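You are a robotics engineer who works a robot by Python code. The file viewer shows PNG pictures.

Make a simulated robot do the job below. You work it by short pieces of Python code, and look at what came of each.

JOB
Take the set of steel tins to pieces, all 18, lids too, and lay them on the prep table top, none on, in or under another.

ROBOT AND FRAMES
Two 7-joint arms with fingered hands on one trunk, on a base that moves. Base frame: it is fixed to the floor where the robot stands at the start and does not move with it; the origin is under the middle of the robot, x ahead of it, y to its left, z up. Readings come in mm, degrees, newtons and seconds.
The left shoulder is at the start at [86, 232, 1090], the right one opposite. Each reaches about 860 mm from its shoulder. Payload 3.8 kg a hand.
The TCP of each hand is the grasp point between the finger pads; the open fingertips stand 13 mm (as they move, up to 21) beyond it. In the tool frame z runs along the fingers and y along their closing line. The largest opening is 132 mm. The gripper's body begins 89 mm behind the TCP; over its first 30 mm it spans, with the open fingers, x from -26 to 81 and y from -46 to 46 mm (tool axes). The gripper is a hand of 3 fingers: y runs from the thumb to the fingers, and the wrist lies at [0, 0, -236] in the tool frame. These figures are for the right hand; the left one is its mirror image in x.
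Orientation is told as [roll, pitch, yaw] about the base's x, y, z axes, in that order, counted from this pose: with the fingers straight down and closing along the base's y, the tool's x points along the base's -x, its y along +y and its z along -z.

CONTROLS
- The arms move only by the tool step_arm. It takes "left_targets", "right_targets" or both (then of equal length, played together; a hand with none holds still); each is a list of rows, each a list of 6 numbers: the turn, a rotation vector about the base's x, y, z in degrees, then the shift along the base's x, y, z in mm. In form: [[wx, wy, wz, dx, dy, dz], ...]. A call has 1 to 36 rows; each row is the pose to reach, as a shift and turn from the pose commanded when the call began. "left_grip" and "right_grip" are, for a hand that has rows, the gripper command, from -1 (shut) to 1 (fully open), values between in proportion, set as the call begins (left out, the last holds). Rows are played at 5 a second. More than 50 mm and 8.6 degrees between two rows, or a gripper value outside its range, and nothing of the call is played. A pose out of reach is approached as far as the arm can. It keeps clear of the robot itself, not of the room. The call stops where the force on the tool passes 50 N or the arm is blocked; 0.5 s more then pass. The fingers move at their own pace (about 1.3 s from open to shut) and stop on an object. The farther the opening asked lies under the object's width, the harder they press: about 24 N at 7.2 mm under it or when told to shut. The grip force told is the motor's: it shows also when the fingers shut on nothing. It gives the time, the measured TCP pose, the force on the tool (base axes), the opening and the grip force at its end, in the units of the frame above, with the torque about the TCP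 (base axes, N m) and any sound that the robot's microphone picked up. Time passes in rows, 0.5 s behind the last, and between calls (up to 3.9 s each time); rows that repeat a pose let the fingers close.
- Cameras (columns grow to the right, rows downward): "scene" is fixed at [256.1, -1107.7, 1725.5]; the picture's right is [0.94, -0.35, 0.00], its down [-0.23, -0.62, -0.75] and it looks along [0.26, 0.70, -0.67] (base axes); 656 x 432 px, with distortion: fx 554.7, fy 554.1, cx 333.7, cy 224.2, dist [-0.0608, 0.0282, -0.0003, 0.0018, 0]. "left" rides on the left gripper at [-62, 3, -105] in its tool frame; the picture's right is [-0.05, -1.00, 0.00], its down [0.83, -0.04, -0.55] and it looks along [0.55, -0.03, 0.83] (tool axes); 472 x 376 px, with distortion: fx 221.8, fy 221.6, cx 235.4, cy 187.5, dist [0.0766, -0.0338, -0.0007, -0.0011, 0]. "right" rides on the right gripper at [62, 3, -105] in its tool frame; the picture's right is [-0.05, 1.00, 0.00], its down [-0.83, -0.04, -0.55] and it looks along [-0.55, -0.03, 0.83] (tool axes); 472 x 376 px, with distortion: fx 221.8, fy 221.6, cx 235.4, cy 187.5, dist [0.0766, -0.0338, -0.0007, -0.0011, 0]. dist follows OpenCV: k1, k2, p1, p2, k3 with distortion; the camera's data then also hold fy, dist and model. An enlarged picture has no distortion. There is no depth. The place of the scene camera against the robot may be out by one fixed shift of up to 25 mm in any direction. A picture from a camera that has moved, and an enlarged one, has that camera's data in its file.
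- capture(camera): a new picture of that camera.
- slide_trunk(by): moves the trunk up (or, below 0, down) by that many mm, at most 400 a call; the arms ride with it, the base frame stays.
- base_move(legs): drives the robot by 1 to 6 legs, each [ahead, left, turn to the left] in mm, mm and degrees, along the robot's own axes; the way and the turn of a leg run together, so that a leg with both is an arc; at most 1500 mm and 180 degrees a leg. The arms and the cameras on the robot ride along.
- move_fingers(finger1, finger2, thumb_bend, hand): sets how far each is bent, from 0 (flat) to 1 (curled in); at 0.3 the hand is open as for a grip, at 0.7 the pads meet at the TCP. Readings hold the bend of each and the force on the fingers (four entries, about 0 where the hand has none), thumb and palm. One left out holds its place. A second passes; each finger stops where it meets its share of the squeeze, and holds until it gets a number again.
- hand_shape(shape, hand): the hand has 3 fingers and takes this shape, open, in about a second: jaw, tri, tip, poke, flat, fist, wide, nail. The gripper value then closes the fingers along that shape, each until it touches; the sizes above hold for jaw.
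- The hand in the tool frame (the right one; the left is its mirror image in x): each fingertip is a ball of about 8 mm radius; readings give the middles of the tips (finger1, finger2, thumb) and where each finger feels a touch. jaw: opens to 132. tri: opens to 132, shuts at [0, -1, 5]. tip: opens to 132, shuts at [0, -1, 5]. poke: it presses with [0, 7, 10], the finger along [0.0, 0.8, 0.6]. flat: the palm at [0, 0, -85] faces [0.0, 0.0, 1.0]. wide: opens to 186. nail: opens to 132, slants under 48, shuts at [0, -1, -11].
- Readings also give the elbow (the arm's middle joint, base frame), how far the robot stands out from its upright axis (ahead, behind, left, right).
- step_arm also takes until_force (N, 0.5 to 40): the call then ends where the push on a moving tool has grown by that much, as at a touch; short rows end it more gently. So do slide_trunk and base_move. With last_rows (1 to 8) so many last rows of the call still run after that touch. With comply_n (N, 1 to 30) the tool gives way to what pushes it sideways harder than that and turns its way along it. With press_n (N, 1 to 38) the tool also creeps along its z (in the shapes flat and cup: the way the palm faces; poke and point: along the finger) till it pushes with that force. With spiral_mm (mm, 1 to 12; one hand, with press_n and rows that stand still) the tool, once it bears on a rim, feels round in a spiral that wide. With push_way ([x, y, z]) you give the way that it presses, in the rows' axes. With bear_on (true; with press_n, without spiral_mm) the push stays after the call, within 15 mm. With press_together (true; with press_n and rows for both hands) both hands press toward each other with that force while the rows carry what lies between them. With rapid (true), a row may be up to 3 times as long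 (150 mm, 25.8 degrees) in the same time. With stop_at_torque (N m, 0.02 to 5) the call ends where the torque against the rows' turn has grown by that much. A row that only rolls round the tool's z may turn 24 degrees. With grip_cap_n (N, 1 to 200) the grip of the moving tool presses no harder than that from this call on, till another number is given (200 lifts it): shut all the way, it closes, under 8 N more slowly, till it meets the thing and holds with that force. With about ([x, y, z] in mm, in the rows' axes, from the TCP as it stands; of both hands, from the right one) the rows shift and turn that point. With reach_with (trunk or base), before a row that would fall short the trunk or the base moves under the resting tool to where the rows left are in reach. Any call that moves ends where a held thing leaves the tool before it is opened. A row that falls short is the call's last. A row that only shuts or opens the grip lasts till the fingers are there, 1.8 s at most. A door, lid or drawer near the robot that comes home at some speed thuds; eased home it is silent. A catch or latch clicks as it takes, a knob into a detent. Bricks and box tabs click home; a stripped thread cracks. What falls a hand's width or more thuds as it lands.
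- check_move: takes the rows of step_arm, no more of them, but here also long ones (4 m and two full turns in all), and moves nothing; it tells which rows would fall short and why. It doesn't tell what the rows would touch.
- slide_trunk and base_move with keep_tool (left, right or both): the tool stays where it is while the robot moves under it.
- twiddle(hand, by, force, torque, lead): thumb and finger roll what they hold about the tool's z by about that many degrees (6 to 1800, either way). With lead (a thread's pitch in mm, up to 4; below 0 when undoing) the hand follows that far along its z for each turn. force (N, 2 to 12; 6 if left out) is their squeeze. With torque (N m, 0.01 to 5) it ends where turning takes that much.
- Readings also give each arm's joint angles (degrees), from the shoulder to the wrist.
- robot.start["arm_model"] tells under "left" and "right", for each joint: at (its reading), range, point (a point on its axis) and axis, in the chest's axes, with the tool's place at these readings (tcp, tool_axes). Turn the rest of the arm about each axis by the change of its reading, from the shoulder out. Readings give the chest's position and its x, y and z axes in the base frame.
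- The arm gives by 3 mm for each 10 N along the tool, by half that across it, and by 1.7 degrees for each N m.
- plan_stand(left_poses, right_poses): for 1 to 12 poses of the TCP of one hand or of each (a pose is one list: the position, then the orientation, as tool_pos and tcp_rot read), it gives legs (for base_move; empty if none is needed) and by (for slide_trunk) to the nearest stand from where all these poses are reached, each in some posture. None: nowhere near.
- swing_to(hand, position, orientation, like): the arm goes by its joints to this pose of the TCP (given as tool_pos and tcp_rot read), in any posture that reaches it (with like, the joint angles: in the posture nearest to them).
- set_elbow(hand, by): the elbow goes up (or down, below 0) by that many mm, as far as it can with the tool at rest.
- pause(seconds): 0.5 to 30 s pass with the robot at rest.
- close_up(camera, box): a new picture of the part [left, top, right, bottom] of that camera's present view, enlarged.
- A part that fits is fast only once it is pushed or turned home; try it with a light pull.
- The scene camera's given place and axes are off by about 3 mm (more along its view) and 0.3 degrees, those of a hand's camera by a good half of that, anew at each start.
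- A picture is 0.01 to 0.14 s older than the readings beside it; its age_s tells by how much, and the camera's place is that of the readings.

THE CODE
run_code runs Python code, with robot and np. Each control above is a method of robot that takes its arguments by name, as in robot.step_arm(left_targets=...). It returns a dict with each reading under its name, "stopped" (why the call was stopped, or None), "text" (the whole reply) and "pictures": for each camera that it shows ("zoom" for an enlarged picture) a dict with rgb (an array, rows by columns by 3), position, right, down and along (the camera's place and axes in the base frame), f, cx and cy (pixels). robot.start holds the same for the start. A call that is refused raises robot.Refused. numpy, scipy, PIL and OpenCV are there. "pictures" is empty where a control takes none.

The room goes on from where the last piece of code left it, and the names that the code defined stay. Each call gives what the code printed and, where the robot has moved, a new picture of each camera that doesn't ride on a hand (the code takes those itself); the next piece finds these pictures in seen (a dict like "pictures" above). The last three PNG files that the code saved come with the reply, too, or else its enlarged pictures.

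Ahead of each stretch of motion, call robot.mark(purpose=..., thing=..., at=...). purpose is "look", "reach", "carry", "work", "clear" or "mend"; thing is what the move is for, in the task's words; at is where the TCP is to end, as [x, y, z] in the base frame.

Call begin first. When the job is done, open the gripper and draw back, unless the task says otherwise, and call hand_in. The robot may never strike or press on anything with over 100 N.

Request:
begin()

```text
The code runs in /workdir/runs/start0.
clock: 0.0
left_tool_pos: [501.4, 35.0, 1074.5]
left_tcp_rot: [-0.1, 0.0, 0.1]
left_contact_force: [0.7, 0.3, 0.1]
left_moment: [0.01, -0.01, 0.0]
left_gripper_width: 131.8
left_grasp_force: 0.1
left_shape: jaw
left_bend: [0.3, 0.3, 0.3]
left_finger forces: [0.0, 0.0, 0.0, 0.1, 0.1, 0.1]
left_fingertips: [[-11.6, 74.1, 4.6], [11.3, 74.3, 5.6], [0.4, -75.0, 4.3]]
left_joint angles: [139.1, 46.7, -76.9, 81.0, -65.4, 102.4, -21.9]
left_elbow: [367.2, 290.6, 1231.5]
right_tool_pos: [290.9, -231.4, 1129.3]
right_tcp_rot: [0.0, -0.1, 0.0]
right_contact_force: [-0.6, -0.2, 0.1]
right_moment: [0.01, 0.0, -0.02]
right_gripper_width: 132.0
right_grasp_force: 0.1
right_shape: jaw
right_bend: [0.3, 0.3, 0.3]
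right_finger forces: [0.0, 0.0, 0.1, 0.0, 0.1, 0.0]
right_fingertips: [[12.2, 74.2, 5.2], [-11.9, 73.9, 5.2], [0.7, -75.0, 4.5]]
right_joint angles: [36.8, 137.8, 32.3, 117.1, -30.3, 96.5, 141.8]
right_elbow: [96.7, -452.2, 1306.9]
trunk travel left (down, up): [-375.0, 107.0]
robot x, y, heading: [1.5, -1.0, 0.2]
stands out: [589.0, 280.0, 357.0, 530.0]
chest position: [40.9, -0.5, 1074.0]
chest axes: [[0.8929, 0.0, -0.4503], [0.0, 1.0, 0.0], [0.4503, 0.0, 0.8929]]
at 0 s; pictures: scene
```

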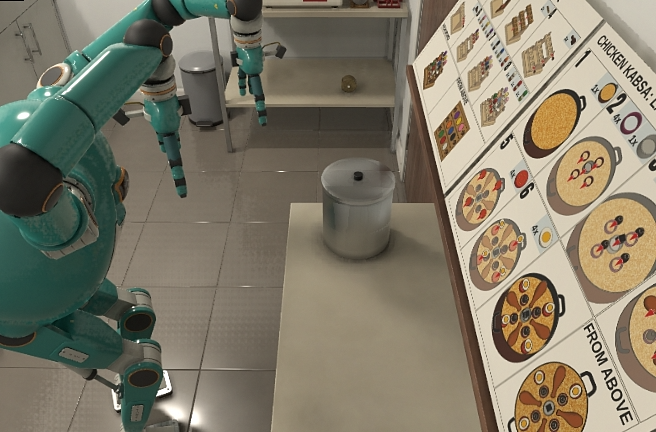

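```python
from PIL import Image
import cv2, json
print(robot.start.keys())
print({k:v for k,v in robot.start['pictures']['scene'].items() if k!='rgb'})
def save(p,name,scale=1):
    im=Image.fromarray(p['rgb'])
    if scale!=1: im=im.resize((int(im.width*scale),int(im.height*scale)),Image.LANCZOS)
    im.save(name)
r=robot.close_up(camera='scene',box=[290,140,430,280])
print(r['text'])
Z0=r['pictures']['zoom']; print({k:v for k,v in Z0.items() if k!='rgb'},Z0['rgb'].shape)
save(Z0,'z0.png')
L0=robot.capture(camera='left')['pictures']['left']; save(L0,'l0.png',2)
R0=robot.capture(camera='right')['pictures']['right']; save(R0,'r0.png',2)
print({k:v for k,v in L0.items() if k!='rgb'})
print(robot.start['arm_model'])
```

```text
dict_keys(['stopped', 'text', 'clock', 'left_tool_pos', 'left_tcp_rot', 'left_contact_force', 'left_moment', 'left_gripper_width', 'left_grasp_force', 'left_shape', 'left_bend', 'left_finger forces', 'left_fingertips', 'left_joint angles', 'left_elbow', 'right_tool_pos', 'right_tcp_rot', 'right_contact_force', 'right_moment', 'right_gripper_width', 'right_grasp_force', 'right_shape', 'right_bend', 'right_finger forces', 'right_fingertips', 'right_joint angles', 'right_elbow', 'trunk travel left (down, up)', 'robot x, y, heading', 'stands out', 'chest position', 'chest axes', 'pictures', 'arm_model'])
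{'position': array([  256.1, -1107.7,  1725.5]), 'right': array([ 0.9372, -0.3487,  0.    ]), 'down': array([-0.2322, -0.6242, -0.7459]), 'along': array([ 0.2601,  0.6991, -0.666 ]), 'f': 554.7, 'cx': 333.7, 'cy': 224.2, 'fy': 554.1, 'dist': array([-0.0608,  0.0282, -0.0003,  0.0018,  0.    ]), 'model': 'radial', 'age_s': 0.06}
3.12 times; it has an f, cx and cy of its own
{'position': array([  256.1, -1107.7,  1725.5]), 'right': array([ 0.9372, -0.3487,  0.    ]), 'down': array([-0.2322, -0.6242, -0.7459]), 'along': array([ 0.2601,  0.6991, -0.666 ]), 'f': 1728.1, 'cx': 245.9, 'cy': 263.0, 'age_s': 0.06} (437, 656, 3)
{'position': array([ 563.3,   40.3, 1178.1]), 'right': array([ 5.210e-02, -9.987e-01,  3.000e-04]), 'down': array([-0.8299, -0.0431,  0.5563]), 'along': array([-0.5556, -0.0293, -0.8309]), 'f': 221.8, 'cx': 235.4, 'cy': 187.5, 'fy': 221.6, 'dist': array([ 0.0766, -0.0338, -0.0007, -0.0011,  0.    ]), 'model': 'radial', 'age_s': 0.037}
{'left': {'at': [139.13, 46.73, -76.89, 81.02, -65.37, 102.43, -21.91], 'range': [[-66.0, 170.0], [-23.0, 147.0], [-147.0, 147.0], [2.0, 144.0], [-164.0, 164.0], [-115.0, 115.0], [-172.0, 172.0]], 'point': [[20.0, 173.9, 0.0], [33.3, 232.3, 34.2], [88.4, 259.1, 109.1], [221.1, 293.1, 290.9], [259.0, 219.4, 346.3], [305.5, 36.1, 418.4], [330.2, 36.1, 369.3]], 'axis': [[0.0, -0.9553, -0.2955], [-0.7561, -0.1934, 0.6252], [-0.5693, -0.2766, -0.7742], [0.8096, -0.0252, -0.5864], [-0.2299, 0.9057, -0.3563], [0.8283, 0.3743, 0.4169], [-0.4495, -0.0003, 0.8933]], 'slides': [False, False, False, False, False, False, False], 'tcp': [411.7, 36.1, 207.3], 'tool_axes': [[-0.8933, -0.0012, -0.4495], [-0.0012, 1.0, -0.0003], [0.4495, 0.0003, -0.8933]]}, 'right': {'at': [36.76, 137.79, 32.25, 117.11, -30.25, 96.5, 141.84], 'range': [[-66.0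, 170.0], [-23.0, 147.0], [-147.0, 147.0], [2.0, 144.0], [-164.0, 164.0], [-115.0, 115.0], [-172.0, 172.0]], 'point': [[20.0, -173.9, 0.0], [32.2, -241.7, 3.9], [2.7, -309.6, 66.2], [-54.1, -452.6, 233.8], [-9.4, -389.8, 297.0], [91.3, -231.8, 373.6], [116.1, -231.8, 324.5]], 'axis': [[0.0, -0.9553, 0.2955], [-0.8011, -0.1769, -0.5718], [-0.3047, -0.7017, 0.644], [-0.8632, 0.4892, 0.1247], [0.4972, 0.7808, 0.3784], [-0.7014, 0.6184, -0.3544], [0.4511, 0.0002, -0.8925]], 'slides': [False, False, False, False, False, False, False], 'tcp': [197.9, -231.7, 162.6], 'tool_axes': [[-0.8925, 0.0006, -0.4511], [0.0005, 1.0, 0.0005], [0.4511, 0.0002, -0.8925]]}}
at 0 s; pictures: z0.png, l0.png, r0.png
```

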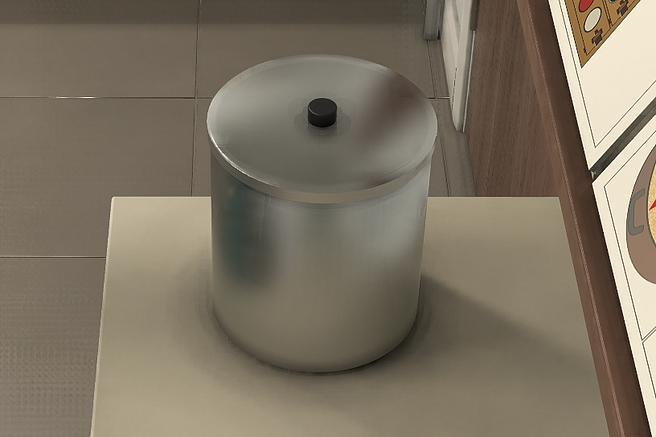

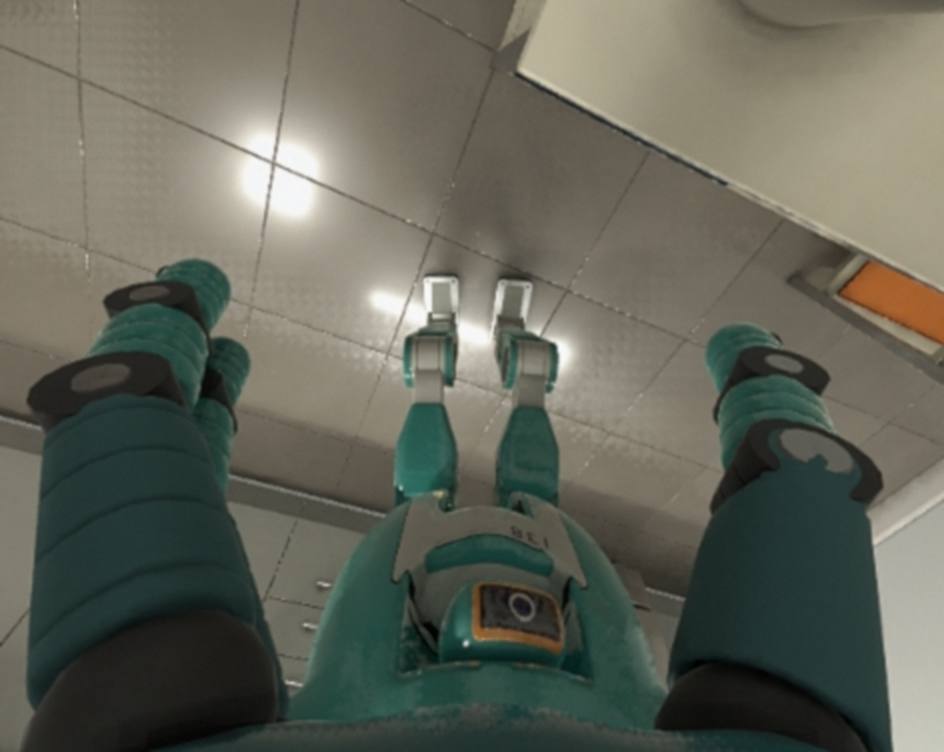

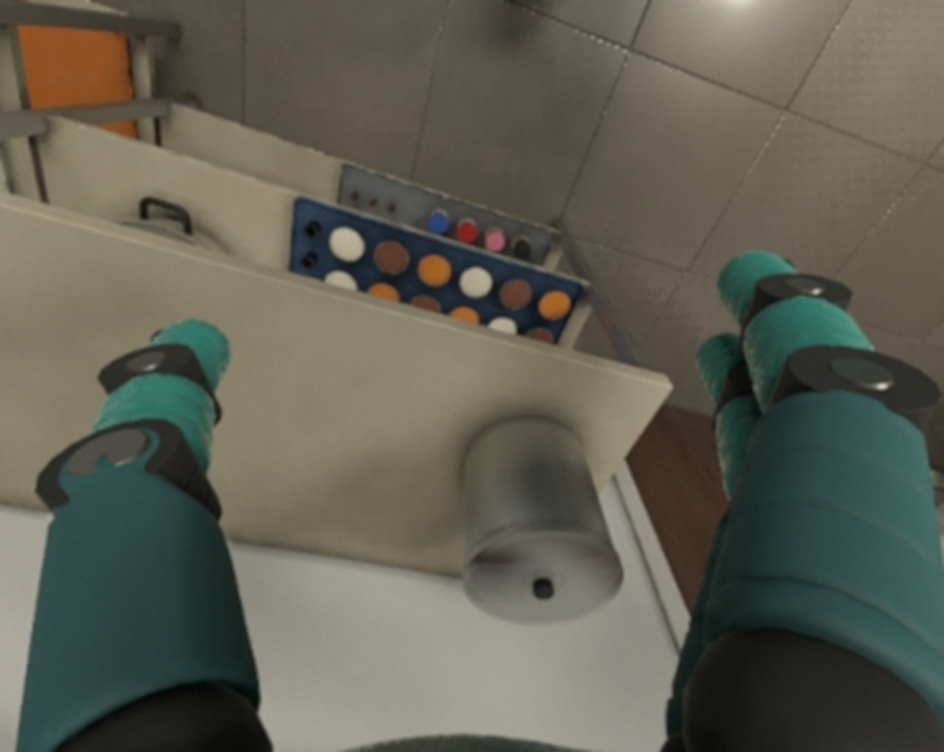

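```python
def Kd(p):
    K=np.array([[p['f'],0,p['cx']],[0,p.get('fy',p['f']),p['cy']],[0,0,1.]])
    d=np.array(p['dist'],float) if 'dist' in p else np.zeros(5)
    return K,d
def Rm(p): return np.array([p['right'],p['down'],p['along']],float)
def ray(p,u,v):
    K,d=Kd(p)
    x=cv2.undistortPointsIter(np.array([[[u,v]]],float),K,d,None,None,(cv2.TERM_CRITERIA_COUNT|cv2.TERM_CRITERIA_EPS,100,1e-10))[0,0]
    w=Rm(p).T@np.array([x[0],x[1],1.]); return np.array(p['position'],float),w/np.linalg.norm(w)
def onz(p,u,v,z):
    o,w=ray(p,u,v); return o+w*(z-o[2])/w[2]
def proj(p,P):
    K,d=Kd(p); P=np.atleast_2d(np.array(P,float))
    c=(P-np.array(p['position']))@Rm(p).T
    return cv2.projectPoints(c,np.zeros(3),np.zeros(3),K,d)[0][:,0,:]
def tri(*obs):
    A=np.zeros((3,3));b=np.zeros(3);rs=[]
    for p,u,v in obs:
        o,w=ray(p,u,v);M=np.eye(3)-np.outer(w,w);A+=M;b+=M@o;rs.append((o,w))
    X=np.linalg.solve(A,b)
    return X,[round(float(np.linalg.norm(np.cross(X-o,w))),1) for o,w in rs]
np.set_printoptions(precision=1,suppress=True)
S0=robot.start['pictures']['scene']
ZR=robot.close_up(camera='right',box=[220,165,350,320])['pictures']['zoom'];save(ZR,'zr.png',2)
ZL=robot.close_up(camera='left',box=[235,0,472,190])['pictures']['zoom'];save(ZL,'zl.png',2)
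print(ZR['rgb'].shape,ZL['rgb'].shape)
print('corner',tri((Z0,112,197),(R0,334.3,189),(L0,258.3,36)))
print('corner',tri((R0,334.3,189),(L0,258.3,36)))
print('knob',tri((Z0,322,104),(R0,271.3,295)))
save(S0,'s0.png',2)
```

```text
(376, 472, 3) (376, 472, 3)
corner (array([555.9,   6.2, 773.3]), [8.4, 4.3, 7.7])
corner (array([562.9,   6.2, 761.9]), [1.3, 1.3])
knob (array([ 660.7, -179.2,  978.8]), [1.4, 1.4])
at 0 s; pictures: zr.png, zl.png, s0.png
```

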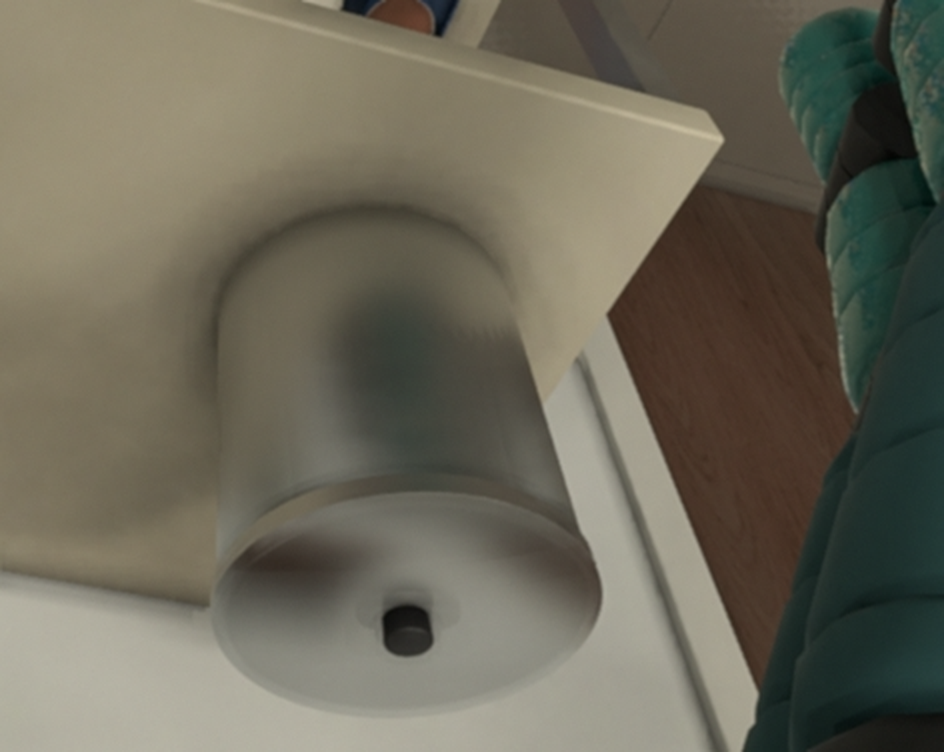

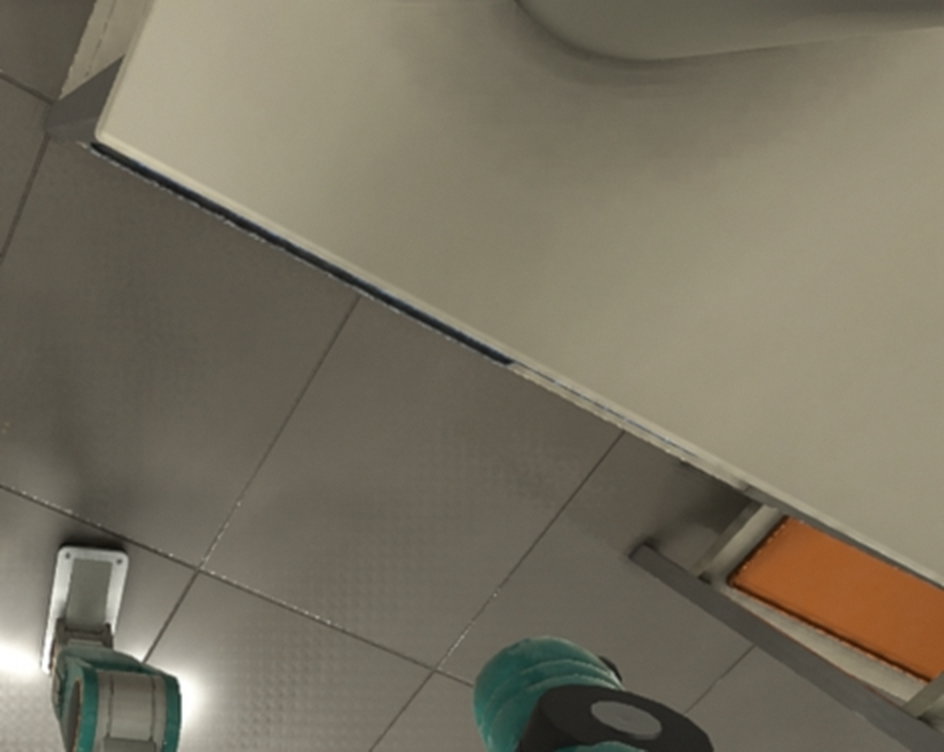

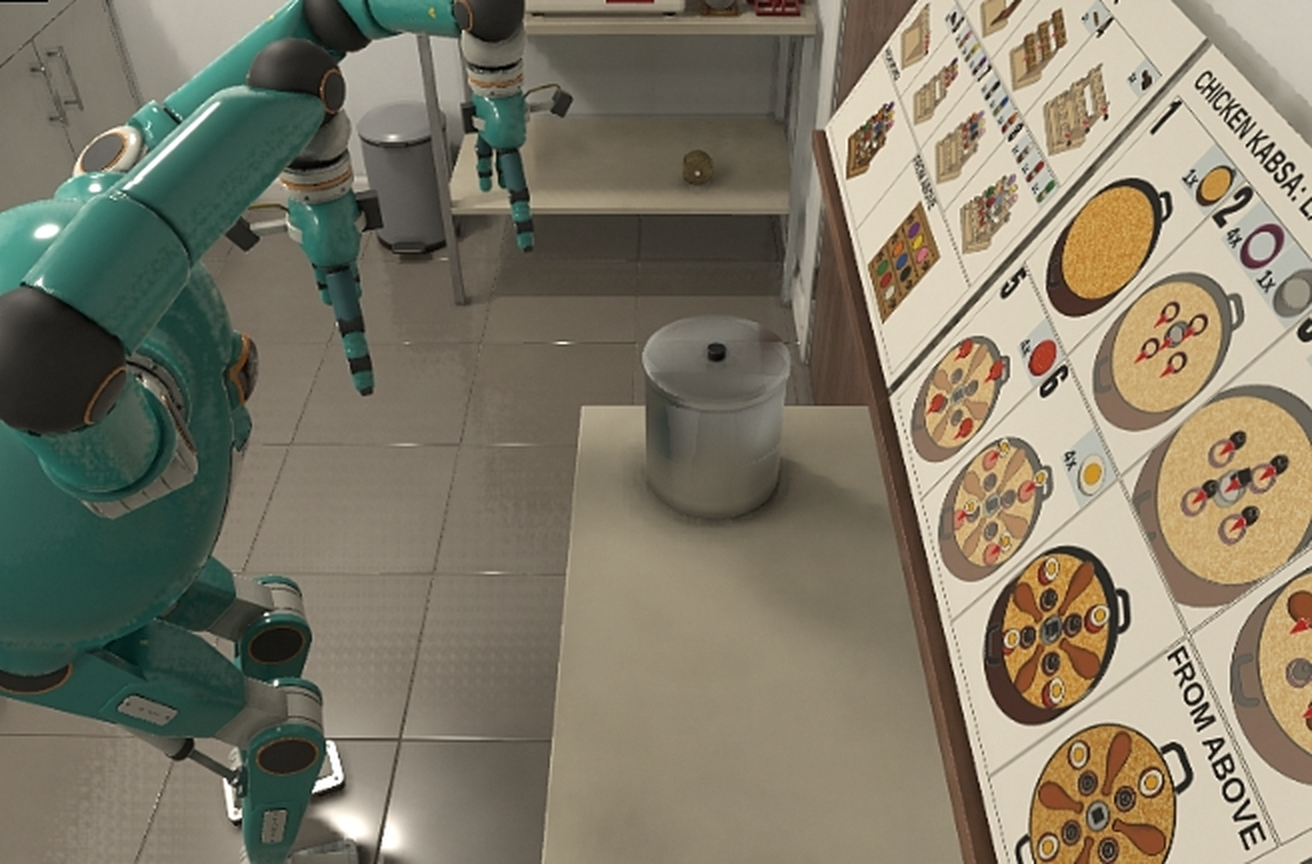

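```python
from scipy.spatial.transform import Rotation as Rot
from PIL import ImageDraw
R00=np.diag([-1.,1,-1])
def Rtool(rpy): return Rot.from_euler('xyz',rpy,degrees=True).as_matrix()@R00
def tips(r,h):
    return np.array(r[h+'_tool_pos'])+np.array(r[h+'_fingertips'])@Rtool(r[h+'_tcp_rot']).T
def zoom(cam,box):
    return robot.close_up(camera=cam,box=[int(b) for b in box])['pictures']['zoom']
def overlay(p,pts,name,scale=2,col=(255,0,0),polys=()):
    im=Image.fromarray(p['rgb']).resize((p['rgb'].shape[1]*scale,p['rgb'].shape[0]*scale),Image.LANCZOS)
    d=ImageDraw.Draw(im)
    if len(pts):
        for u,v in (proj(p,pts)+.5)*scale-.5:
            d.line([u-5,v,u+5,v],fill=col);d.line([u,v-5,u,v+5],fill=col)
    for P in polys:
        q=(proj(p,P)+.5)*scale-.5
        d.line([tuple(x) for x in q],fill=(0,255,0))
    im.save(name)
za=zoom('scene',[205,65,314,137]); overlay(za,tips(robot.start,'left'),'a.png')
zb=zoom('scene',[130,140,239,212]); overlay(zb,tips(robot.start,'right'),'b.png')
zc=zoom('scene',[303,150,412,222]); save(zc,'c.png',2)
print(proj(za,tips(robot.start,'left'))*2,proj(zb,tips(robot.start,'right'))*2)
```

```text
[[651.2 304.5]
 [542.5 327.5]
 [791.  670.6]] [[534.7  94.7]
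 [683.4  66.7]
 [760.  606.6]]
at 0 s; pictures: a.png, b.png, c.png
```

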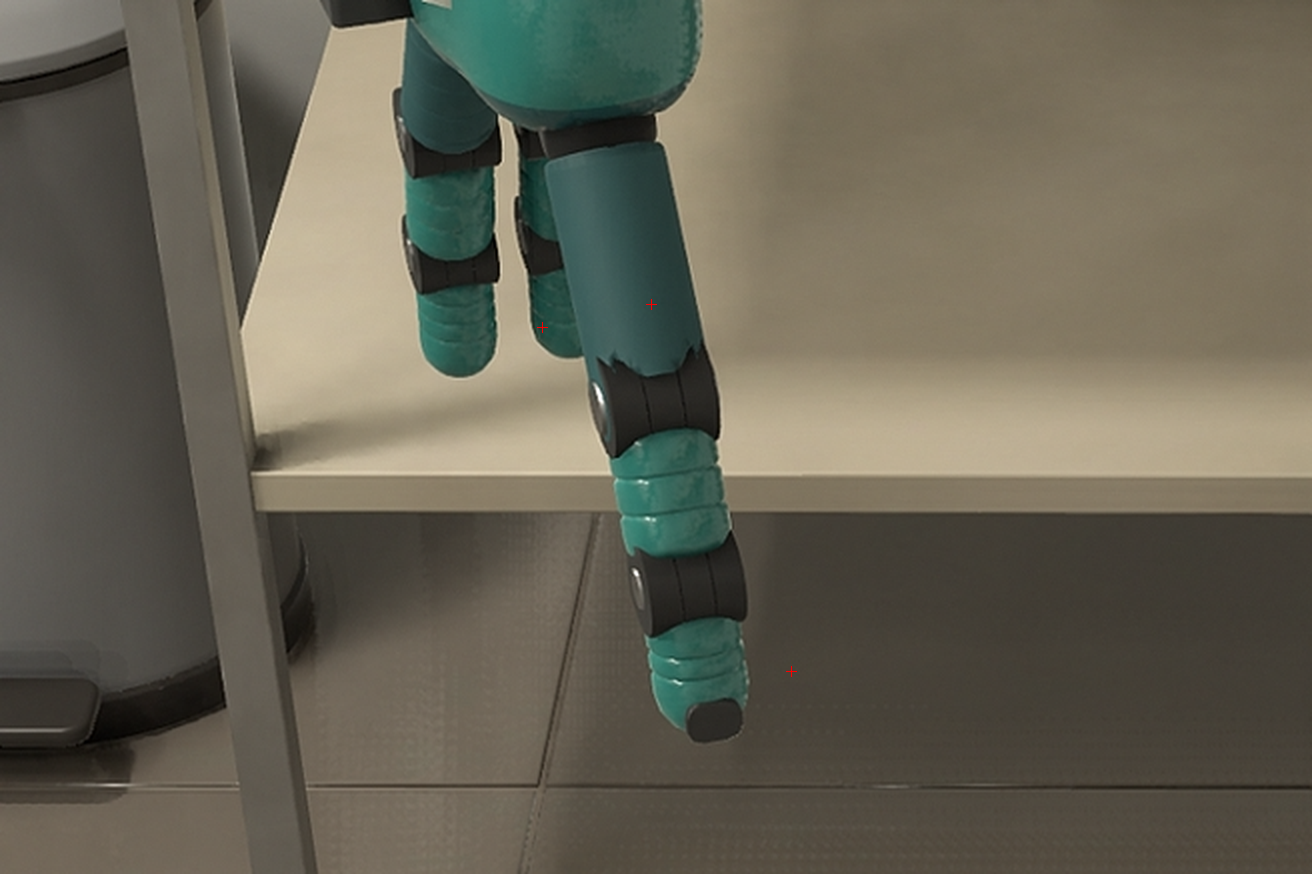

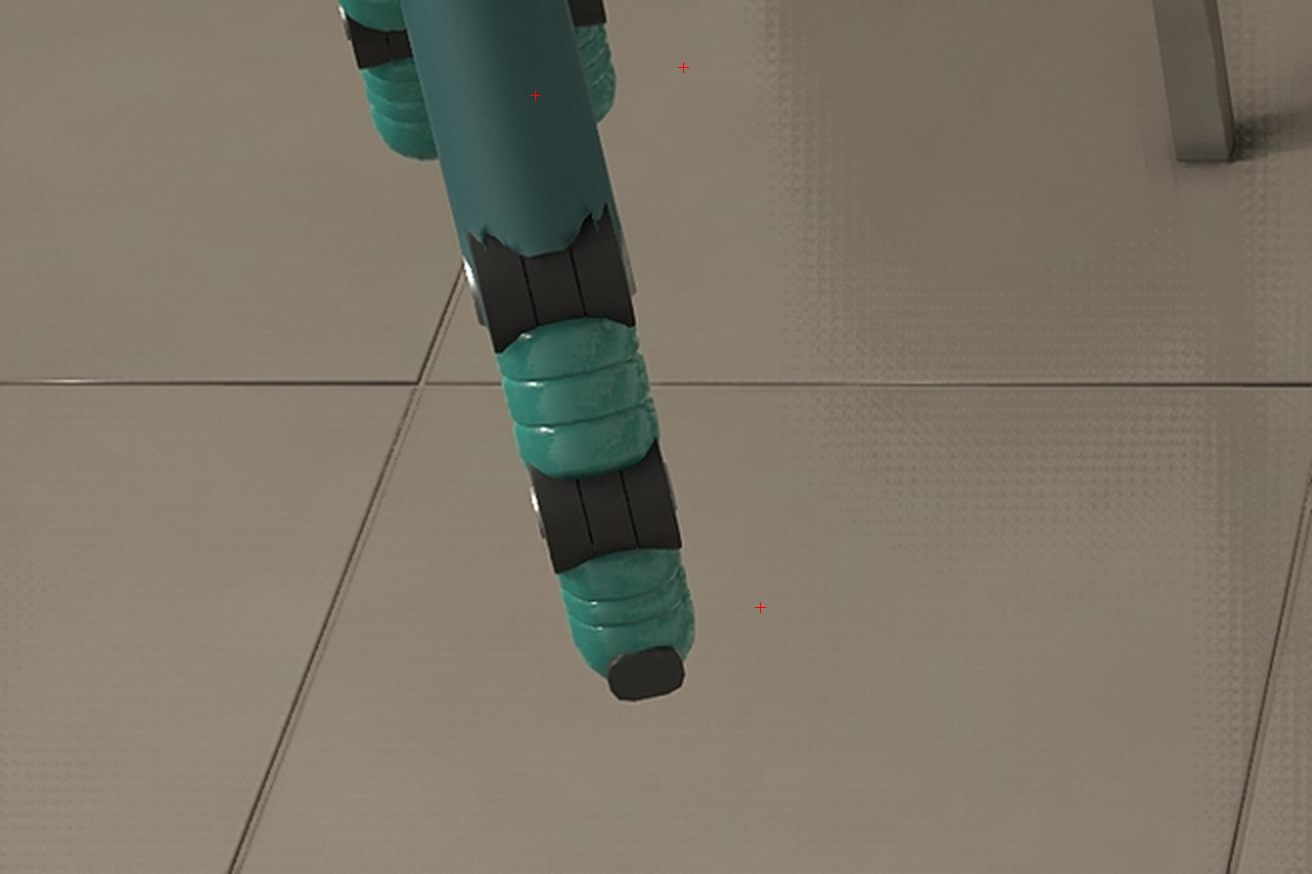

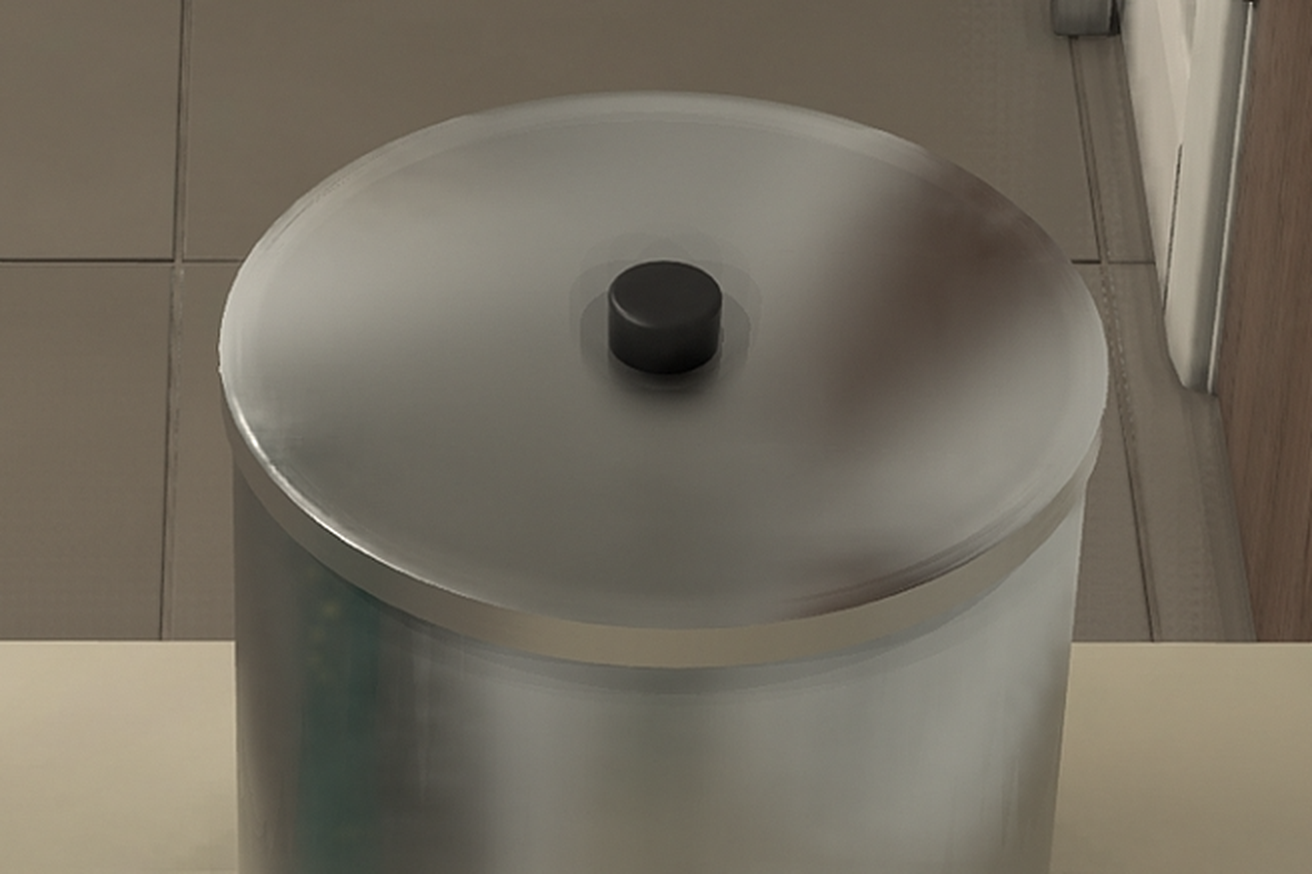

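```python
from scipy.optimize import least_squares
TL=tips(robot.start,'left');TR=tips(robot.start,'right')
def px(u,v,s=2): return (u+.5)/s-.5,(v+.5)/s-.5
cal=[(za,TL[1],px(459,339)),(za,TL[0],px(568,320)),(za,TL[2],px(702,692)),(zb,TR[0],px(417,113)),(zb,TR[1],px(568,83)),(zb,TR[2],px(635,633))]
def adj(p,x):
    q=dict(p); q['position']=np.array(p['position'])+x[:3]
    R=Rot.from_rotvec(x[3:6],degrees=True).as_matrix()
    for k in('right','down','along'): q[k]=R@np.array(p[k])
    return q
def res(x):
    out=[]
    for p,P,uv in cal: out+=list((proj(adj(p,x),P)[0]-uv)/3)
    out+=list(x[:3]/15)+list(x[3:]/0.2)
    # common points
    X,e=tri((adj(Z0,x),112,197),(ZR,*px(723,141)),(ZL,*px(99,135)));out+=list(np.array([np.linalg.norm(np.cross(X-ray(*o)[0],ray(*o)[1])) for o in((adj(Z0,x),112,197),(ZR,*px(723,141)),(ZL,*px(99,135)))])/2)
    return np.array(out)
s=least_squares(res,np.zeros(6));SC=s.x;print(np.round(SC,2).tolist(),res(SC))
A=lambda p:adj(p,SC)
print('corner',tri((A(Z0),112,197),(ZR,*px(723,141)),(ZL,*px(99,135))))
print('knob',tri((A(zc),*px(665,295)),(ZR,*px(408,638))))
for zt in(760,770):
  print(zt)
  for uv in[(582,406),(868,406),(543,863),(958,863)]:
    print(uv,onz(A(S0),*px(*uv),zt))
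  for uv in[(0,196),(669,378),(0,506),(460,574)]:
    print('R',uv,onz(R0,*px(*uv),zt))
```

```text
[18.15, 3.4, -3.64, 0.03, -0.09, 0.03] [-0.2  0.3 -0.1 -0.4 -0.2 -0.8  0.4  0.2  0.3  0.5 -0.2 -0.1  1.2  0.2
 -0.2  0.2 -0.4  0.2  0.4  0.5  0.3]
corner (array([565.2,   5.8, 779. ]), [0.8, 1.0, 0.7])
knob (array([ 678.9, -175.8,  971.8]), [0.8, 0.8])
760
(582, 406) [572.   30.6 760. ]
(868, 406) [ 938.  -104.7  760. ]
(543, 863) [ 342.1 -592.4  760. ]
(958, 863) [ 701.8 -726.4  760. ]
R (0, 196) [ 310.3 -693.8  760. ]
R (669, 378) [562.5   7.8 760. ]
R (0, 506) [ 746.9 -971.4  760. ]
R (460, 574) [ 975.6 -287.3  760. ]
770
(582, 406) [568.9  18.8 770. ]
(868, 406) [ 931.1 -115.1  770. ]
(543, 863) [ 341.4 -597.7  770. ]
(958, 863) [ 697.4 -730.4  770. ]
R (0, 196) [ 308.5 -684.   770. ]
R (669, 378) [555.5   2.8 770. ]
R (0, 506) [ 736.  -955.8  770. ]
R (460, 574) [ 959.9 -286.1  770. ]
at 0 s; pictures: none, as the robot has not moved
```

```python
ZT=779.
C0=np.array([565.2,5.8,0])
e1=onz(A(S0),*px(582,406),ZT);e2=onz(A(S0),*px(543,863),ZT);e3=onz(A(S0),*px(868,406),ZT);e4=onz(A(S0),*px(958,863),ZT)
print(e1,e2,e3,e4, np.degrees(np.arctan2(*(e1-e2)[1::-1])),np.degrees(np.arctan2(*(e3-e1)[1::-1])))
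TH=np.radians(-20.4)
U=np.array([np.cos(TH),np.sin(TH),0]);V=np.array([-np.sin(TH),np.cos(TH),0]);Zv=np.array([0,0,1.])
def T2B(u,v,z): return C0+u*U+v*V+z*Zv
def B2T(P): P=np.array(P)-C0; return np.array([P@U,P@V,P[2]])
for e in(e1,e2,e3,e4,[0,0,0],[678.9,-175.8,971.8],S0['position']):print(B2T(e))
def ortho(p,z,ur=(-150,500),vr=(100,-1300),s=1.0,grid=100):
    vs=np.arange(vr[0],vr[1],-1/s);us=np.arange(ur[1],ur[0],-1/s)
    vv,uu=np.meshgrid(vs,us)
    P=C0+uu[...,None]*U+vv[...,None]*V+z*Zv
    c=(P.reshape(-1,3)-np.array(p['position']))@Rm(p).T
    K,d=Kd(p);x=c[:,0]/c[:,2];y=c[:,1]/c[:,2];r2=x*x+y*y
    k=1+d[0]*r2+d[1]*r2*r2
    xd=x*k+2*d[2]*x*y+d[3]*(r2+2*x*x);yd=y*k+d[2]*(r2+2*y*y)+2*d[3]*x*y
    mx=(K[0,0]*xd+K[0,2]);my=(K[1,1]*yd+K[1,2]);bad=(c[:,2]<=0)|(r2>2.2);mx[bad]=-9;my[bad]=-9
    img=cv2.remap(p['rgb'],mx.reshape(vv.shape).astype('f4'),my.reshape(vv.shape).astype('f4'),cv2.INTER_CUBIC)
    im=Image.fromarray(img);dr=ImageDraw.Draw(im)
    if grid:
      for u in range(int(np.ceil(ur[0]/grid))*grid,int(ur[1]),grid):
        for v in range(int(np.floor(vr[0]/grid))*grid,int(vr[1]),-grid):
            a,b=(vr[0]-v)*s,(ur[1]-u)*s
            dr.line([a-3,b,a+3,b],fill=(255,0,0));dr.line([a,b-3,a,b+3],fill=(255,0,0))
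            if u==int(np.ceil(ur[0]/grid))*grid: dr.text((a+3,b),str(v),fill=(255,255,0))
            if v==int(np.floor(vr[0]/grid))*grid: dr.text((a+3,b-10),str(u),fill=(0,255,255))
    return im
ortho(A(S0),ZT).save('a.png');ortho(R0,ZT).save('b.png')
def circ(c,r,z,n=90):
    t=np.linspace(0,2*np.pi,n);return np.c_[c[0]+r*np.cos(t),c[1]+r*np.sin(t),np.full(n,z)]
def fitcirc(obs,x0,fix=None):
    def f(x):
        z=x[3] if fix is None else fix
        return [np.linalg.norm(onz(p,u,v,z)[:2]-x[:2])-x[2] for p,u,v in obs]
    s=least_squares(f,np.array(x0,float)); 
    if fix is not None: s.x[3]=fix
    return s.x,np.abs(s.fun).max()
ob=[(A(zc),*px(*q)) for q in[(219,350),(1108,365),(650,92),(665,630),(330,540),(300,203),(1000,195),(1000,545)]]+[(ZR,*px(*q)) for q in[(212,612),(601,595),(400,716),(420,492),(280,525),(270,690),(540,675)]]
print(fitcirc(ob,[679,-176,85,955]))
print('knob',fitcirc([(A(zc),*px(*q)) for q in[(609,297),(722,297),(665,261),(665,329)]],[679,-176,10,0],fix=972))
print('knob base',onz(A(zc),*px(665,375),957), 'skirt',onz(A(zc),*px(665,630),955),onz(A(zc),*px(665,667),945))
print('bottom',fitcirc([(A(Z0),*q) for q in[(213,310),(418,310),(318,372),(250,353),(385,353)]],[679,-176,80,0],fix=ZT))
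```

```text
[566.1   8.1 779. ] [ 340.8 -602.5  779. ] [ 924.9 -124.5  779. ] [ 693.4 -733.9  779. ] 69.74936328389198 -20.28548627219964
[  0.    2.5 779. ]
[   1.7 -648.4  779. ]
[382.5   3.3 779. ]
[ 378.  -648.6  779. ]
[-527.7 -202.4    0. ]
[ 169.9 -130.6  971.8]
[   98.4 -1151.4  1725.5]
(array([ 678.6, -176.4,   83.9,  960.4]), np.float64(1.4493357124950847))
knob (array([ 679.6, -174.9,   10.7,  972. ]), np.float64(0.03184879735584012))
knob base [ 678.  -179.8  957. ] skirt [ 650.2 -247.8  955. ] [ 651.1 -246.5  945. ]
bottom (array([ 681.2, -171. ,   82.7,  779. ]), np.float64(1.0584460754578657))
at 0 s; pictures: a.png, b.png
```

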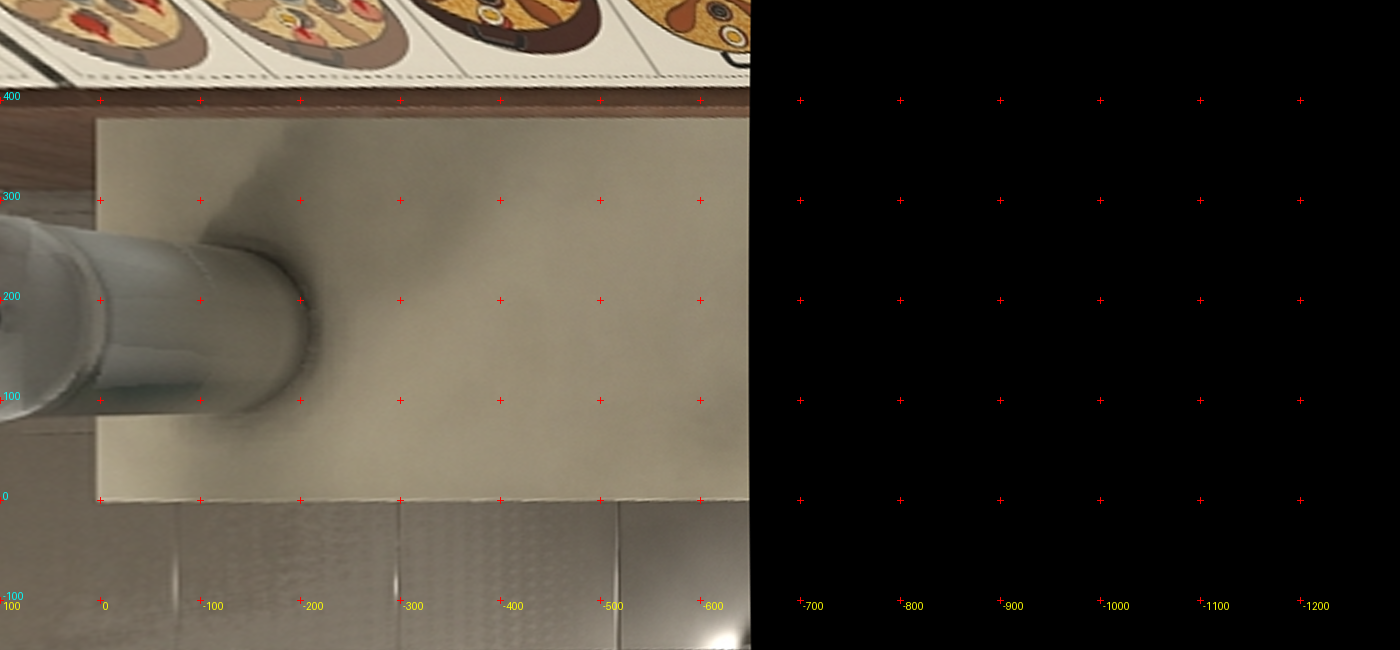

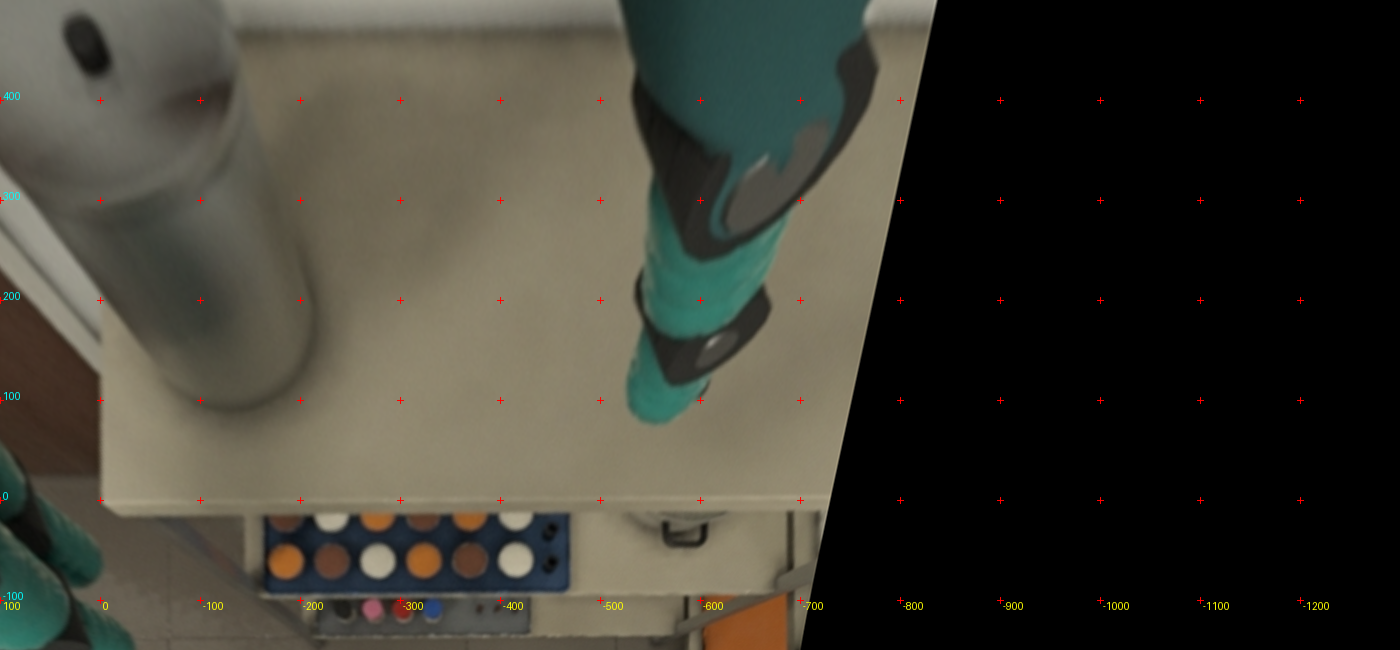

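```python
def onplane(p,u,v,n,d):
    o,w=ray(p,u,v); return o+w*(d-(o-C0)@n)/(w@n)
top=onplane(A(S0),*px(1205,42),U,470);print('top',B2T(top))
vv=B2T(top)[1]
for q in[(893,395),(885,400),(868,406)]: print(B2T(onplane(A(S0),*px(*q),V,vv)))
za=zoom('scene',[380,0,656,182]);save(za,'a.png',2)
zb=zoom('right',[0,0,160,128]);save(zb,'b.png',2)
ortho(L0,ZT).save('c.png')
print(robot.start['stands out'])
```

```text
top [ 470.  -422.  1442.8]
[ 302.4 -422.  1141.1]
[ 296.4 -422.  1135.7]
[ 282.9 -422.  1129.1]
[589.0, 280.0, 357.0, 530.0]
at 0 s; pictures: a.png, b.png, c.png
```

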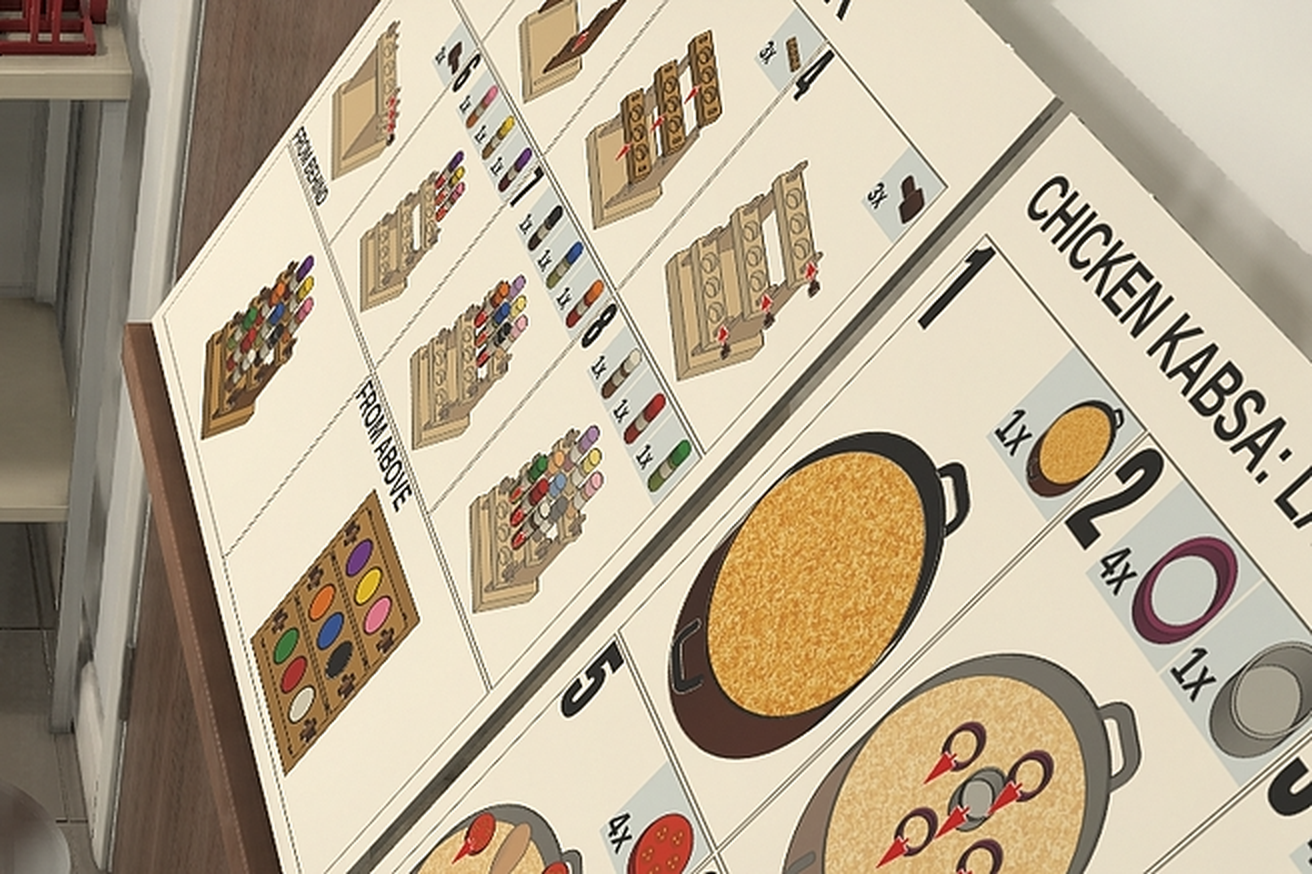

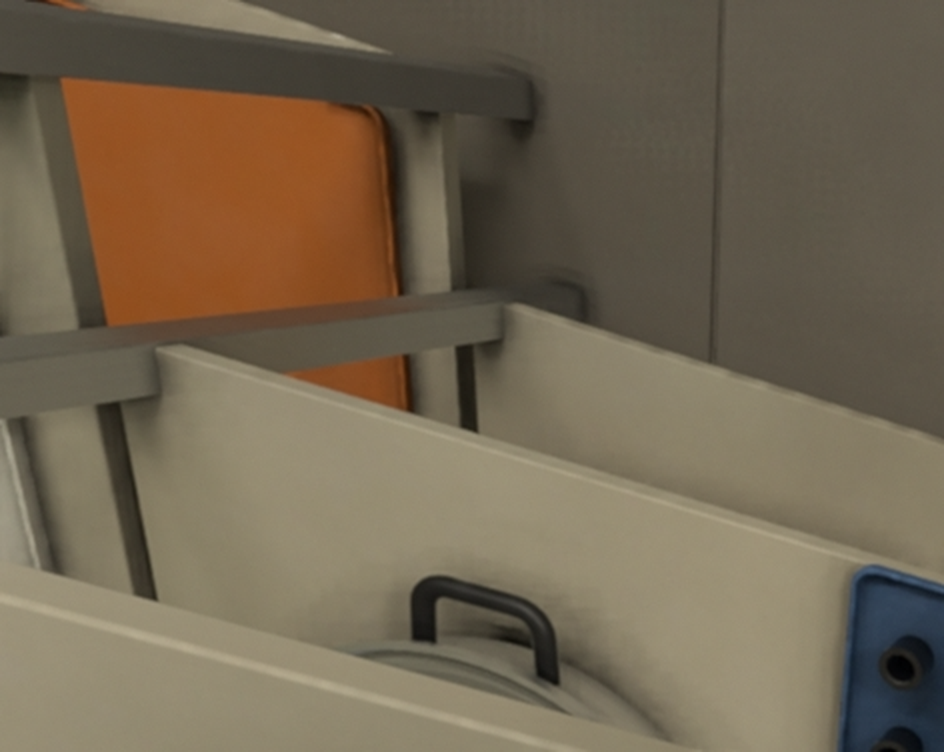

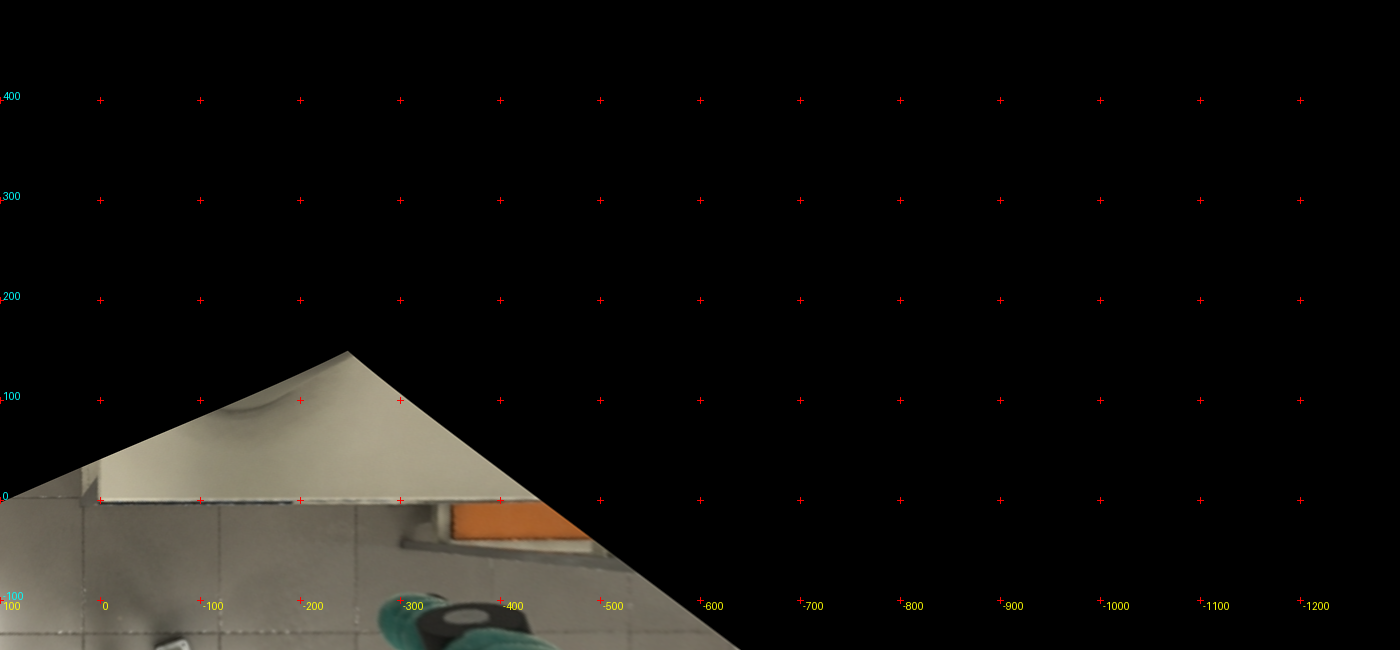

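```python
print('table leg foot',B2T(onz(zb,*px(583,300),0)),'rack foot',B2T(onz(zb,*px(532,95),0)))
print('L: rack foot',B2T(onz(ZL,*px(640,548),0)))
print('L: table leg foot',B2T(onz(ZL,*px(50,125),0)))
# knees & feet
print('right toe',onz(L0,*px(515,280),20),'left toe',onz(L0,*px(440,277),20))
print('knee',tri((A(S0),*px(285,725)),(L0,*px(528,350))),tri((A(S0),*px(275,620)),(L0,*px(428,345))))
zs=zoom('scene',[0,170,280,432]);save(zs,'a.png',2)
import inspect
print([m for m in dir(robot) if not m.startswith('_')])
for k in robot.start: 
    if k not in('pictures','arm_model','text'): print(k,robot.start[k])
```

```text
table leg foot [  17.5 -917.7    0. ] rack foot [-108.4 -951.7    0. ]
L: rack foot [ -97.1 -955.     0. ]
L: table leg foot [ 16. -10.   0.]
right toe [ 109.4 -103.6   20. ] left toe [107.3 101.4  20. ]
knee (array([ 96.4, -92.7, 405.8]), [17.0, 17.0]) (array([ 99.1, 109.8, 402.8]), [14.1, 14.1])
['Refused', 'start']
stopped None
clock 0.0
left_tool_pos [501.4, 35.0, 1074.5]
left_tcp_rot [-0.1, 0.0, 0.1]
left_contact_force [0.7, 0.3, 0.1]
left_moment [0.01, -0.01, 0.0]
left_gripper_width 131.8
left_grasp_force 0.1
left_shape jaw
left_bend [0.3, 0.3, 0.3]
left_finger forces [0.0, 0.0, 0.0, 0.1, 0.1, 0.1]
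left_fingertips [[-11.6, 74.1, 4.6], [11.3, 74.3, 5.6], [0.4, -75.0, 4.3]]
left_joint angles [139.1, 46.7, -76.9, 81.0, -65.4, 102.4, -21.9]
left_elbow [367.2, 290.6, 1231.5]
right_tool_pos [290.9, -231.4, 1129.3]
right_tcp_rot [0.0, -0.1, 0.0]
right_contact_force [-0.6, -0.2, 0.1]
right_moment [0.01, 0.0, -0.02]
right_gripper_width 132.0
right_grasp_force 0.1
right_shape jaw
right_bend [0.3, 0.3, 0.3]
right_finger forces [0.0, 0.0, 0.1, 0.0, 0.1, 0.0]
right_fingertips [[12.2, 74.2, 5.2], [-11.9, 73.9, 5.2], [0.7, -75.0, 4.5]]
right_joint angles [36.8, 137.8, 32.3, 117.1, -30.3, 96.5, 141.8]
right_elbow [96.7, -452.2, 1306.9]
trunk travel left (down, up) [-375.0, 107.0]
robot x, y, heading [1.5, -1.0, 0.2]
stands out [589.0, 280.0, 357.0, 530.0]
chest position [40.9, -0.5, 1074.0]
chest axes [[0.8929, 0.0, -0.4503], [0.0, 1.0, 0.0], [0.4503, 0.0, 0.8929]]
at 0 s; pictures: a.png
```

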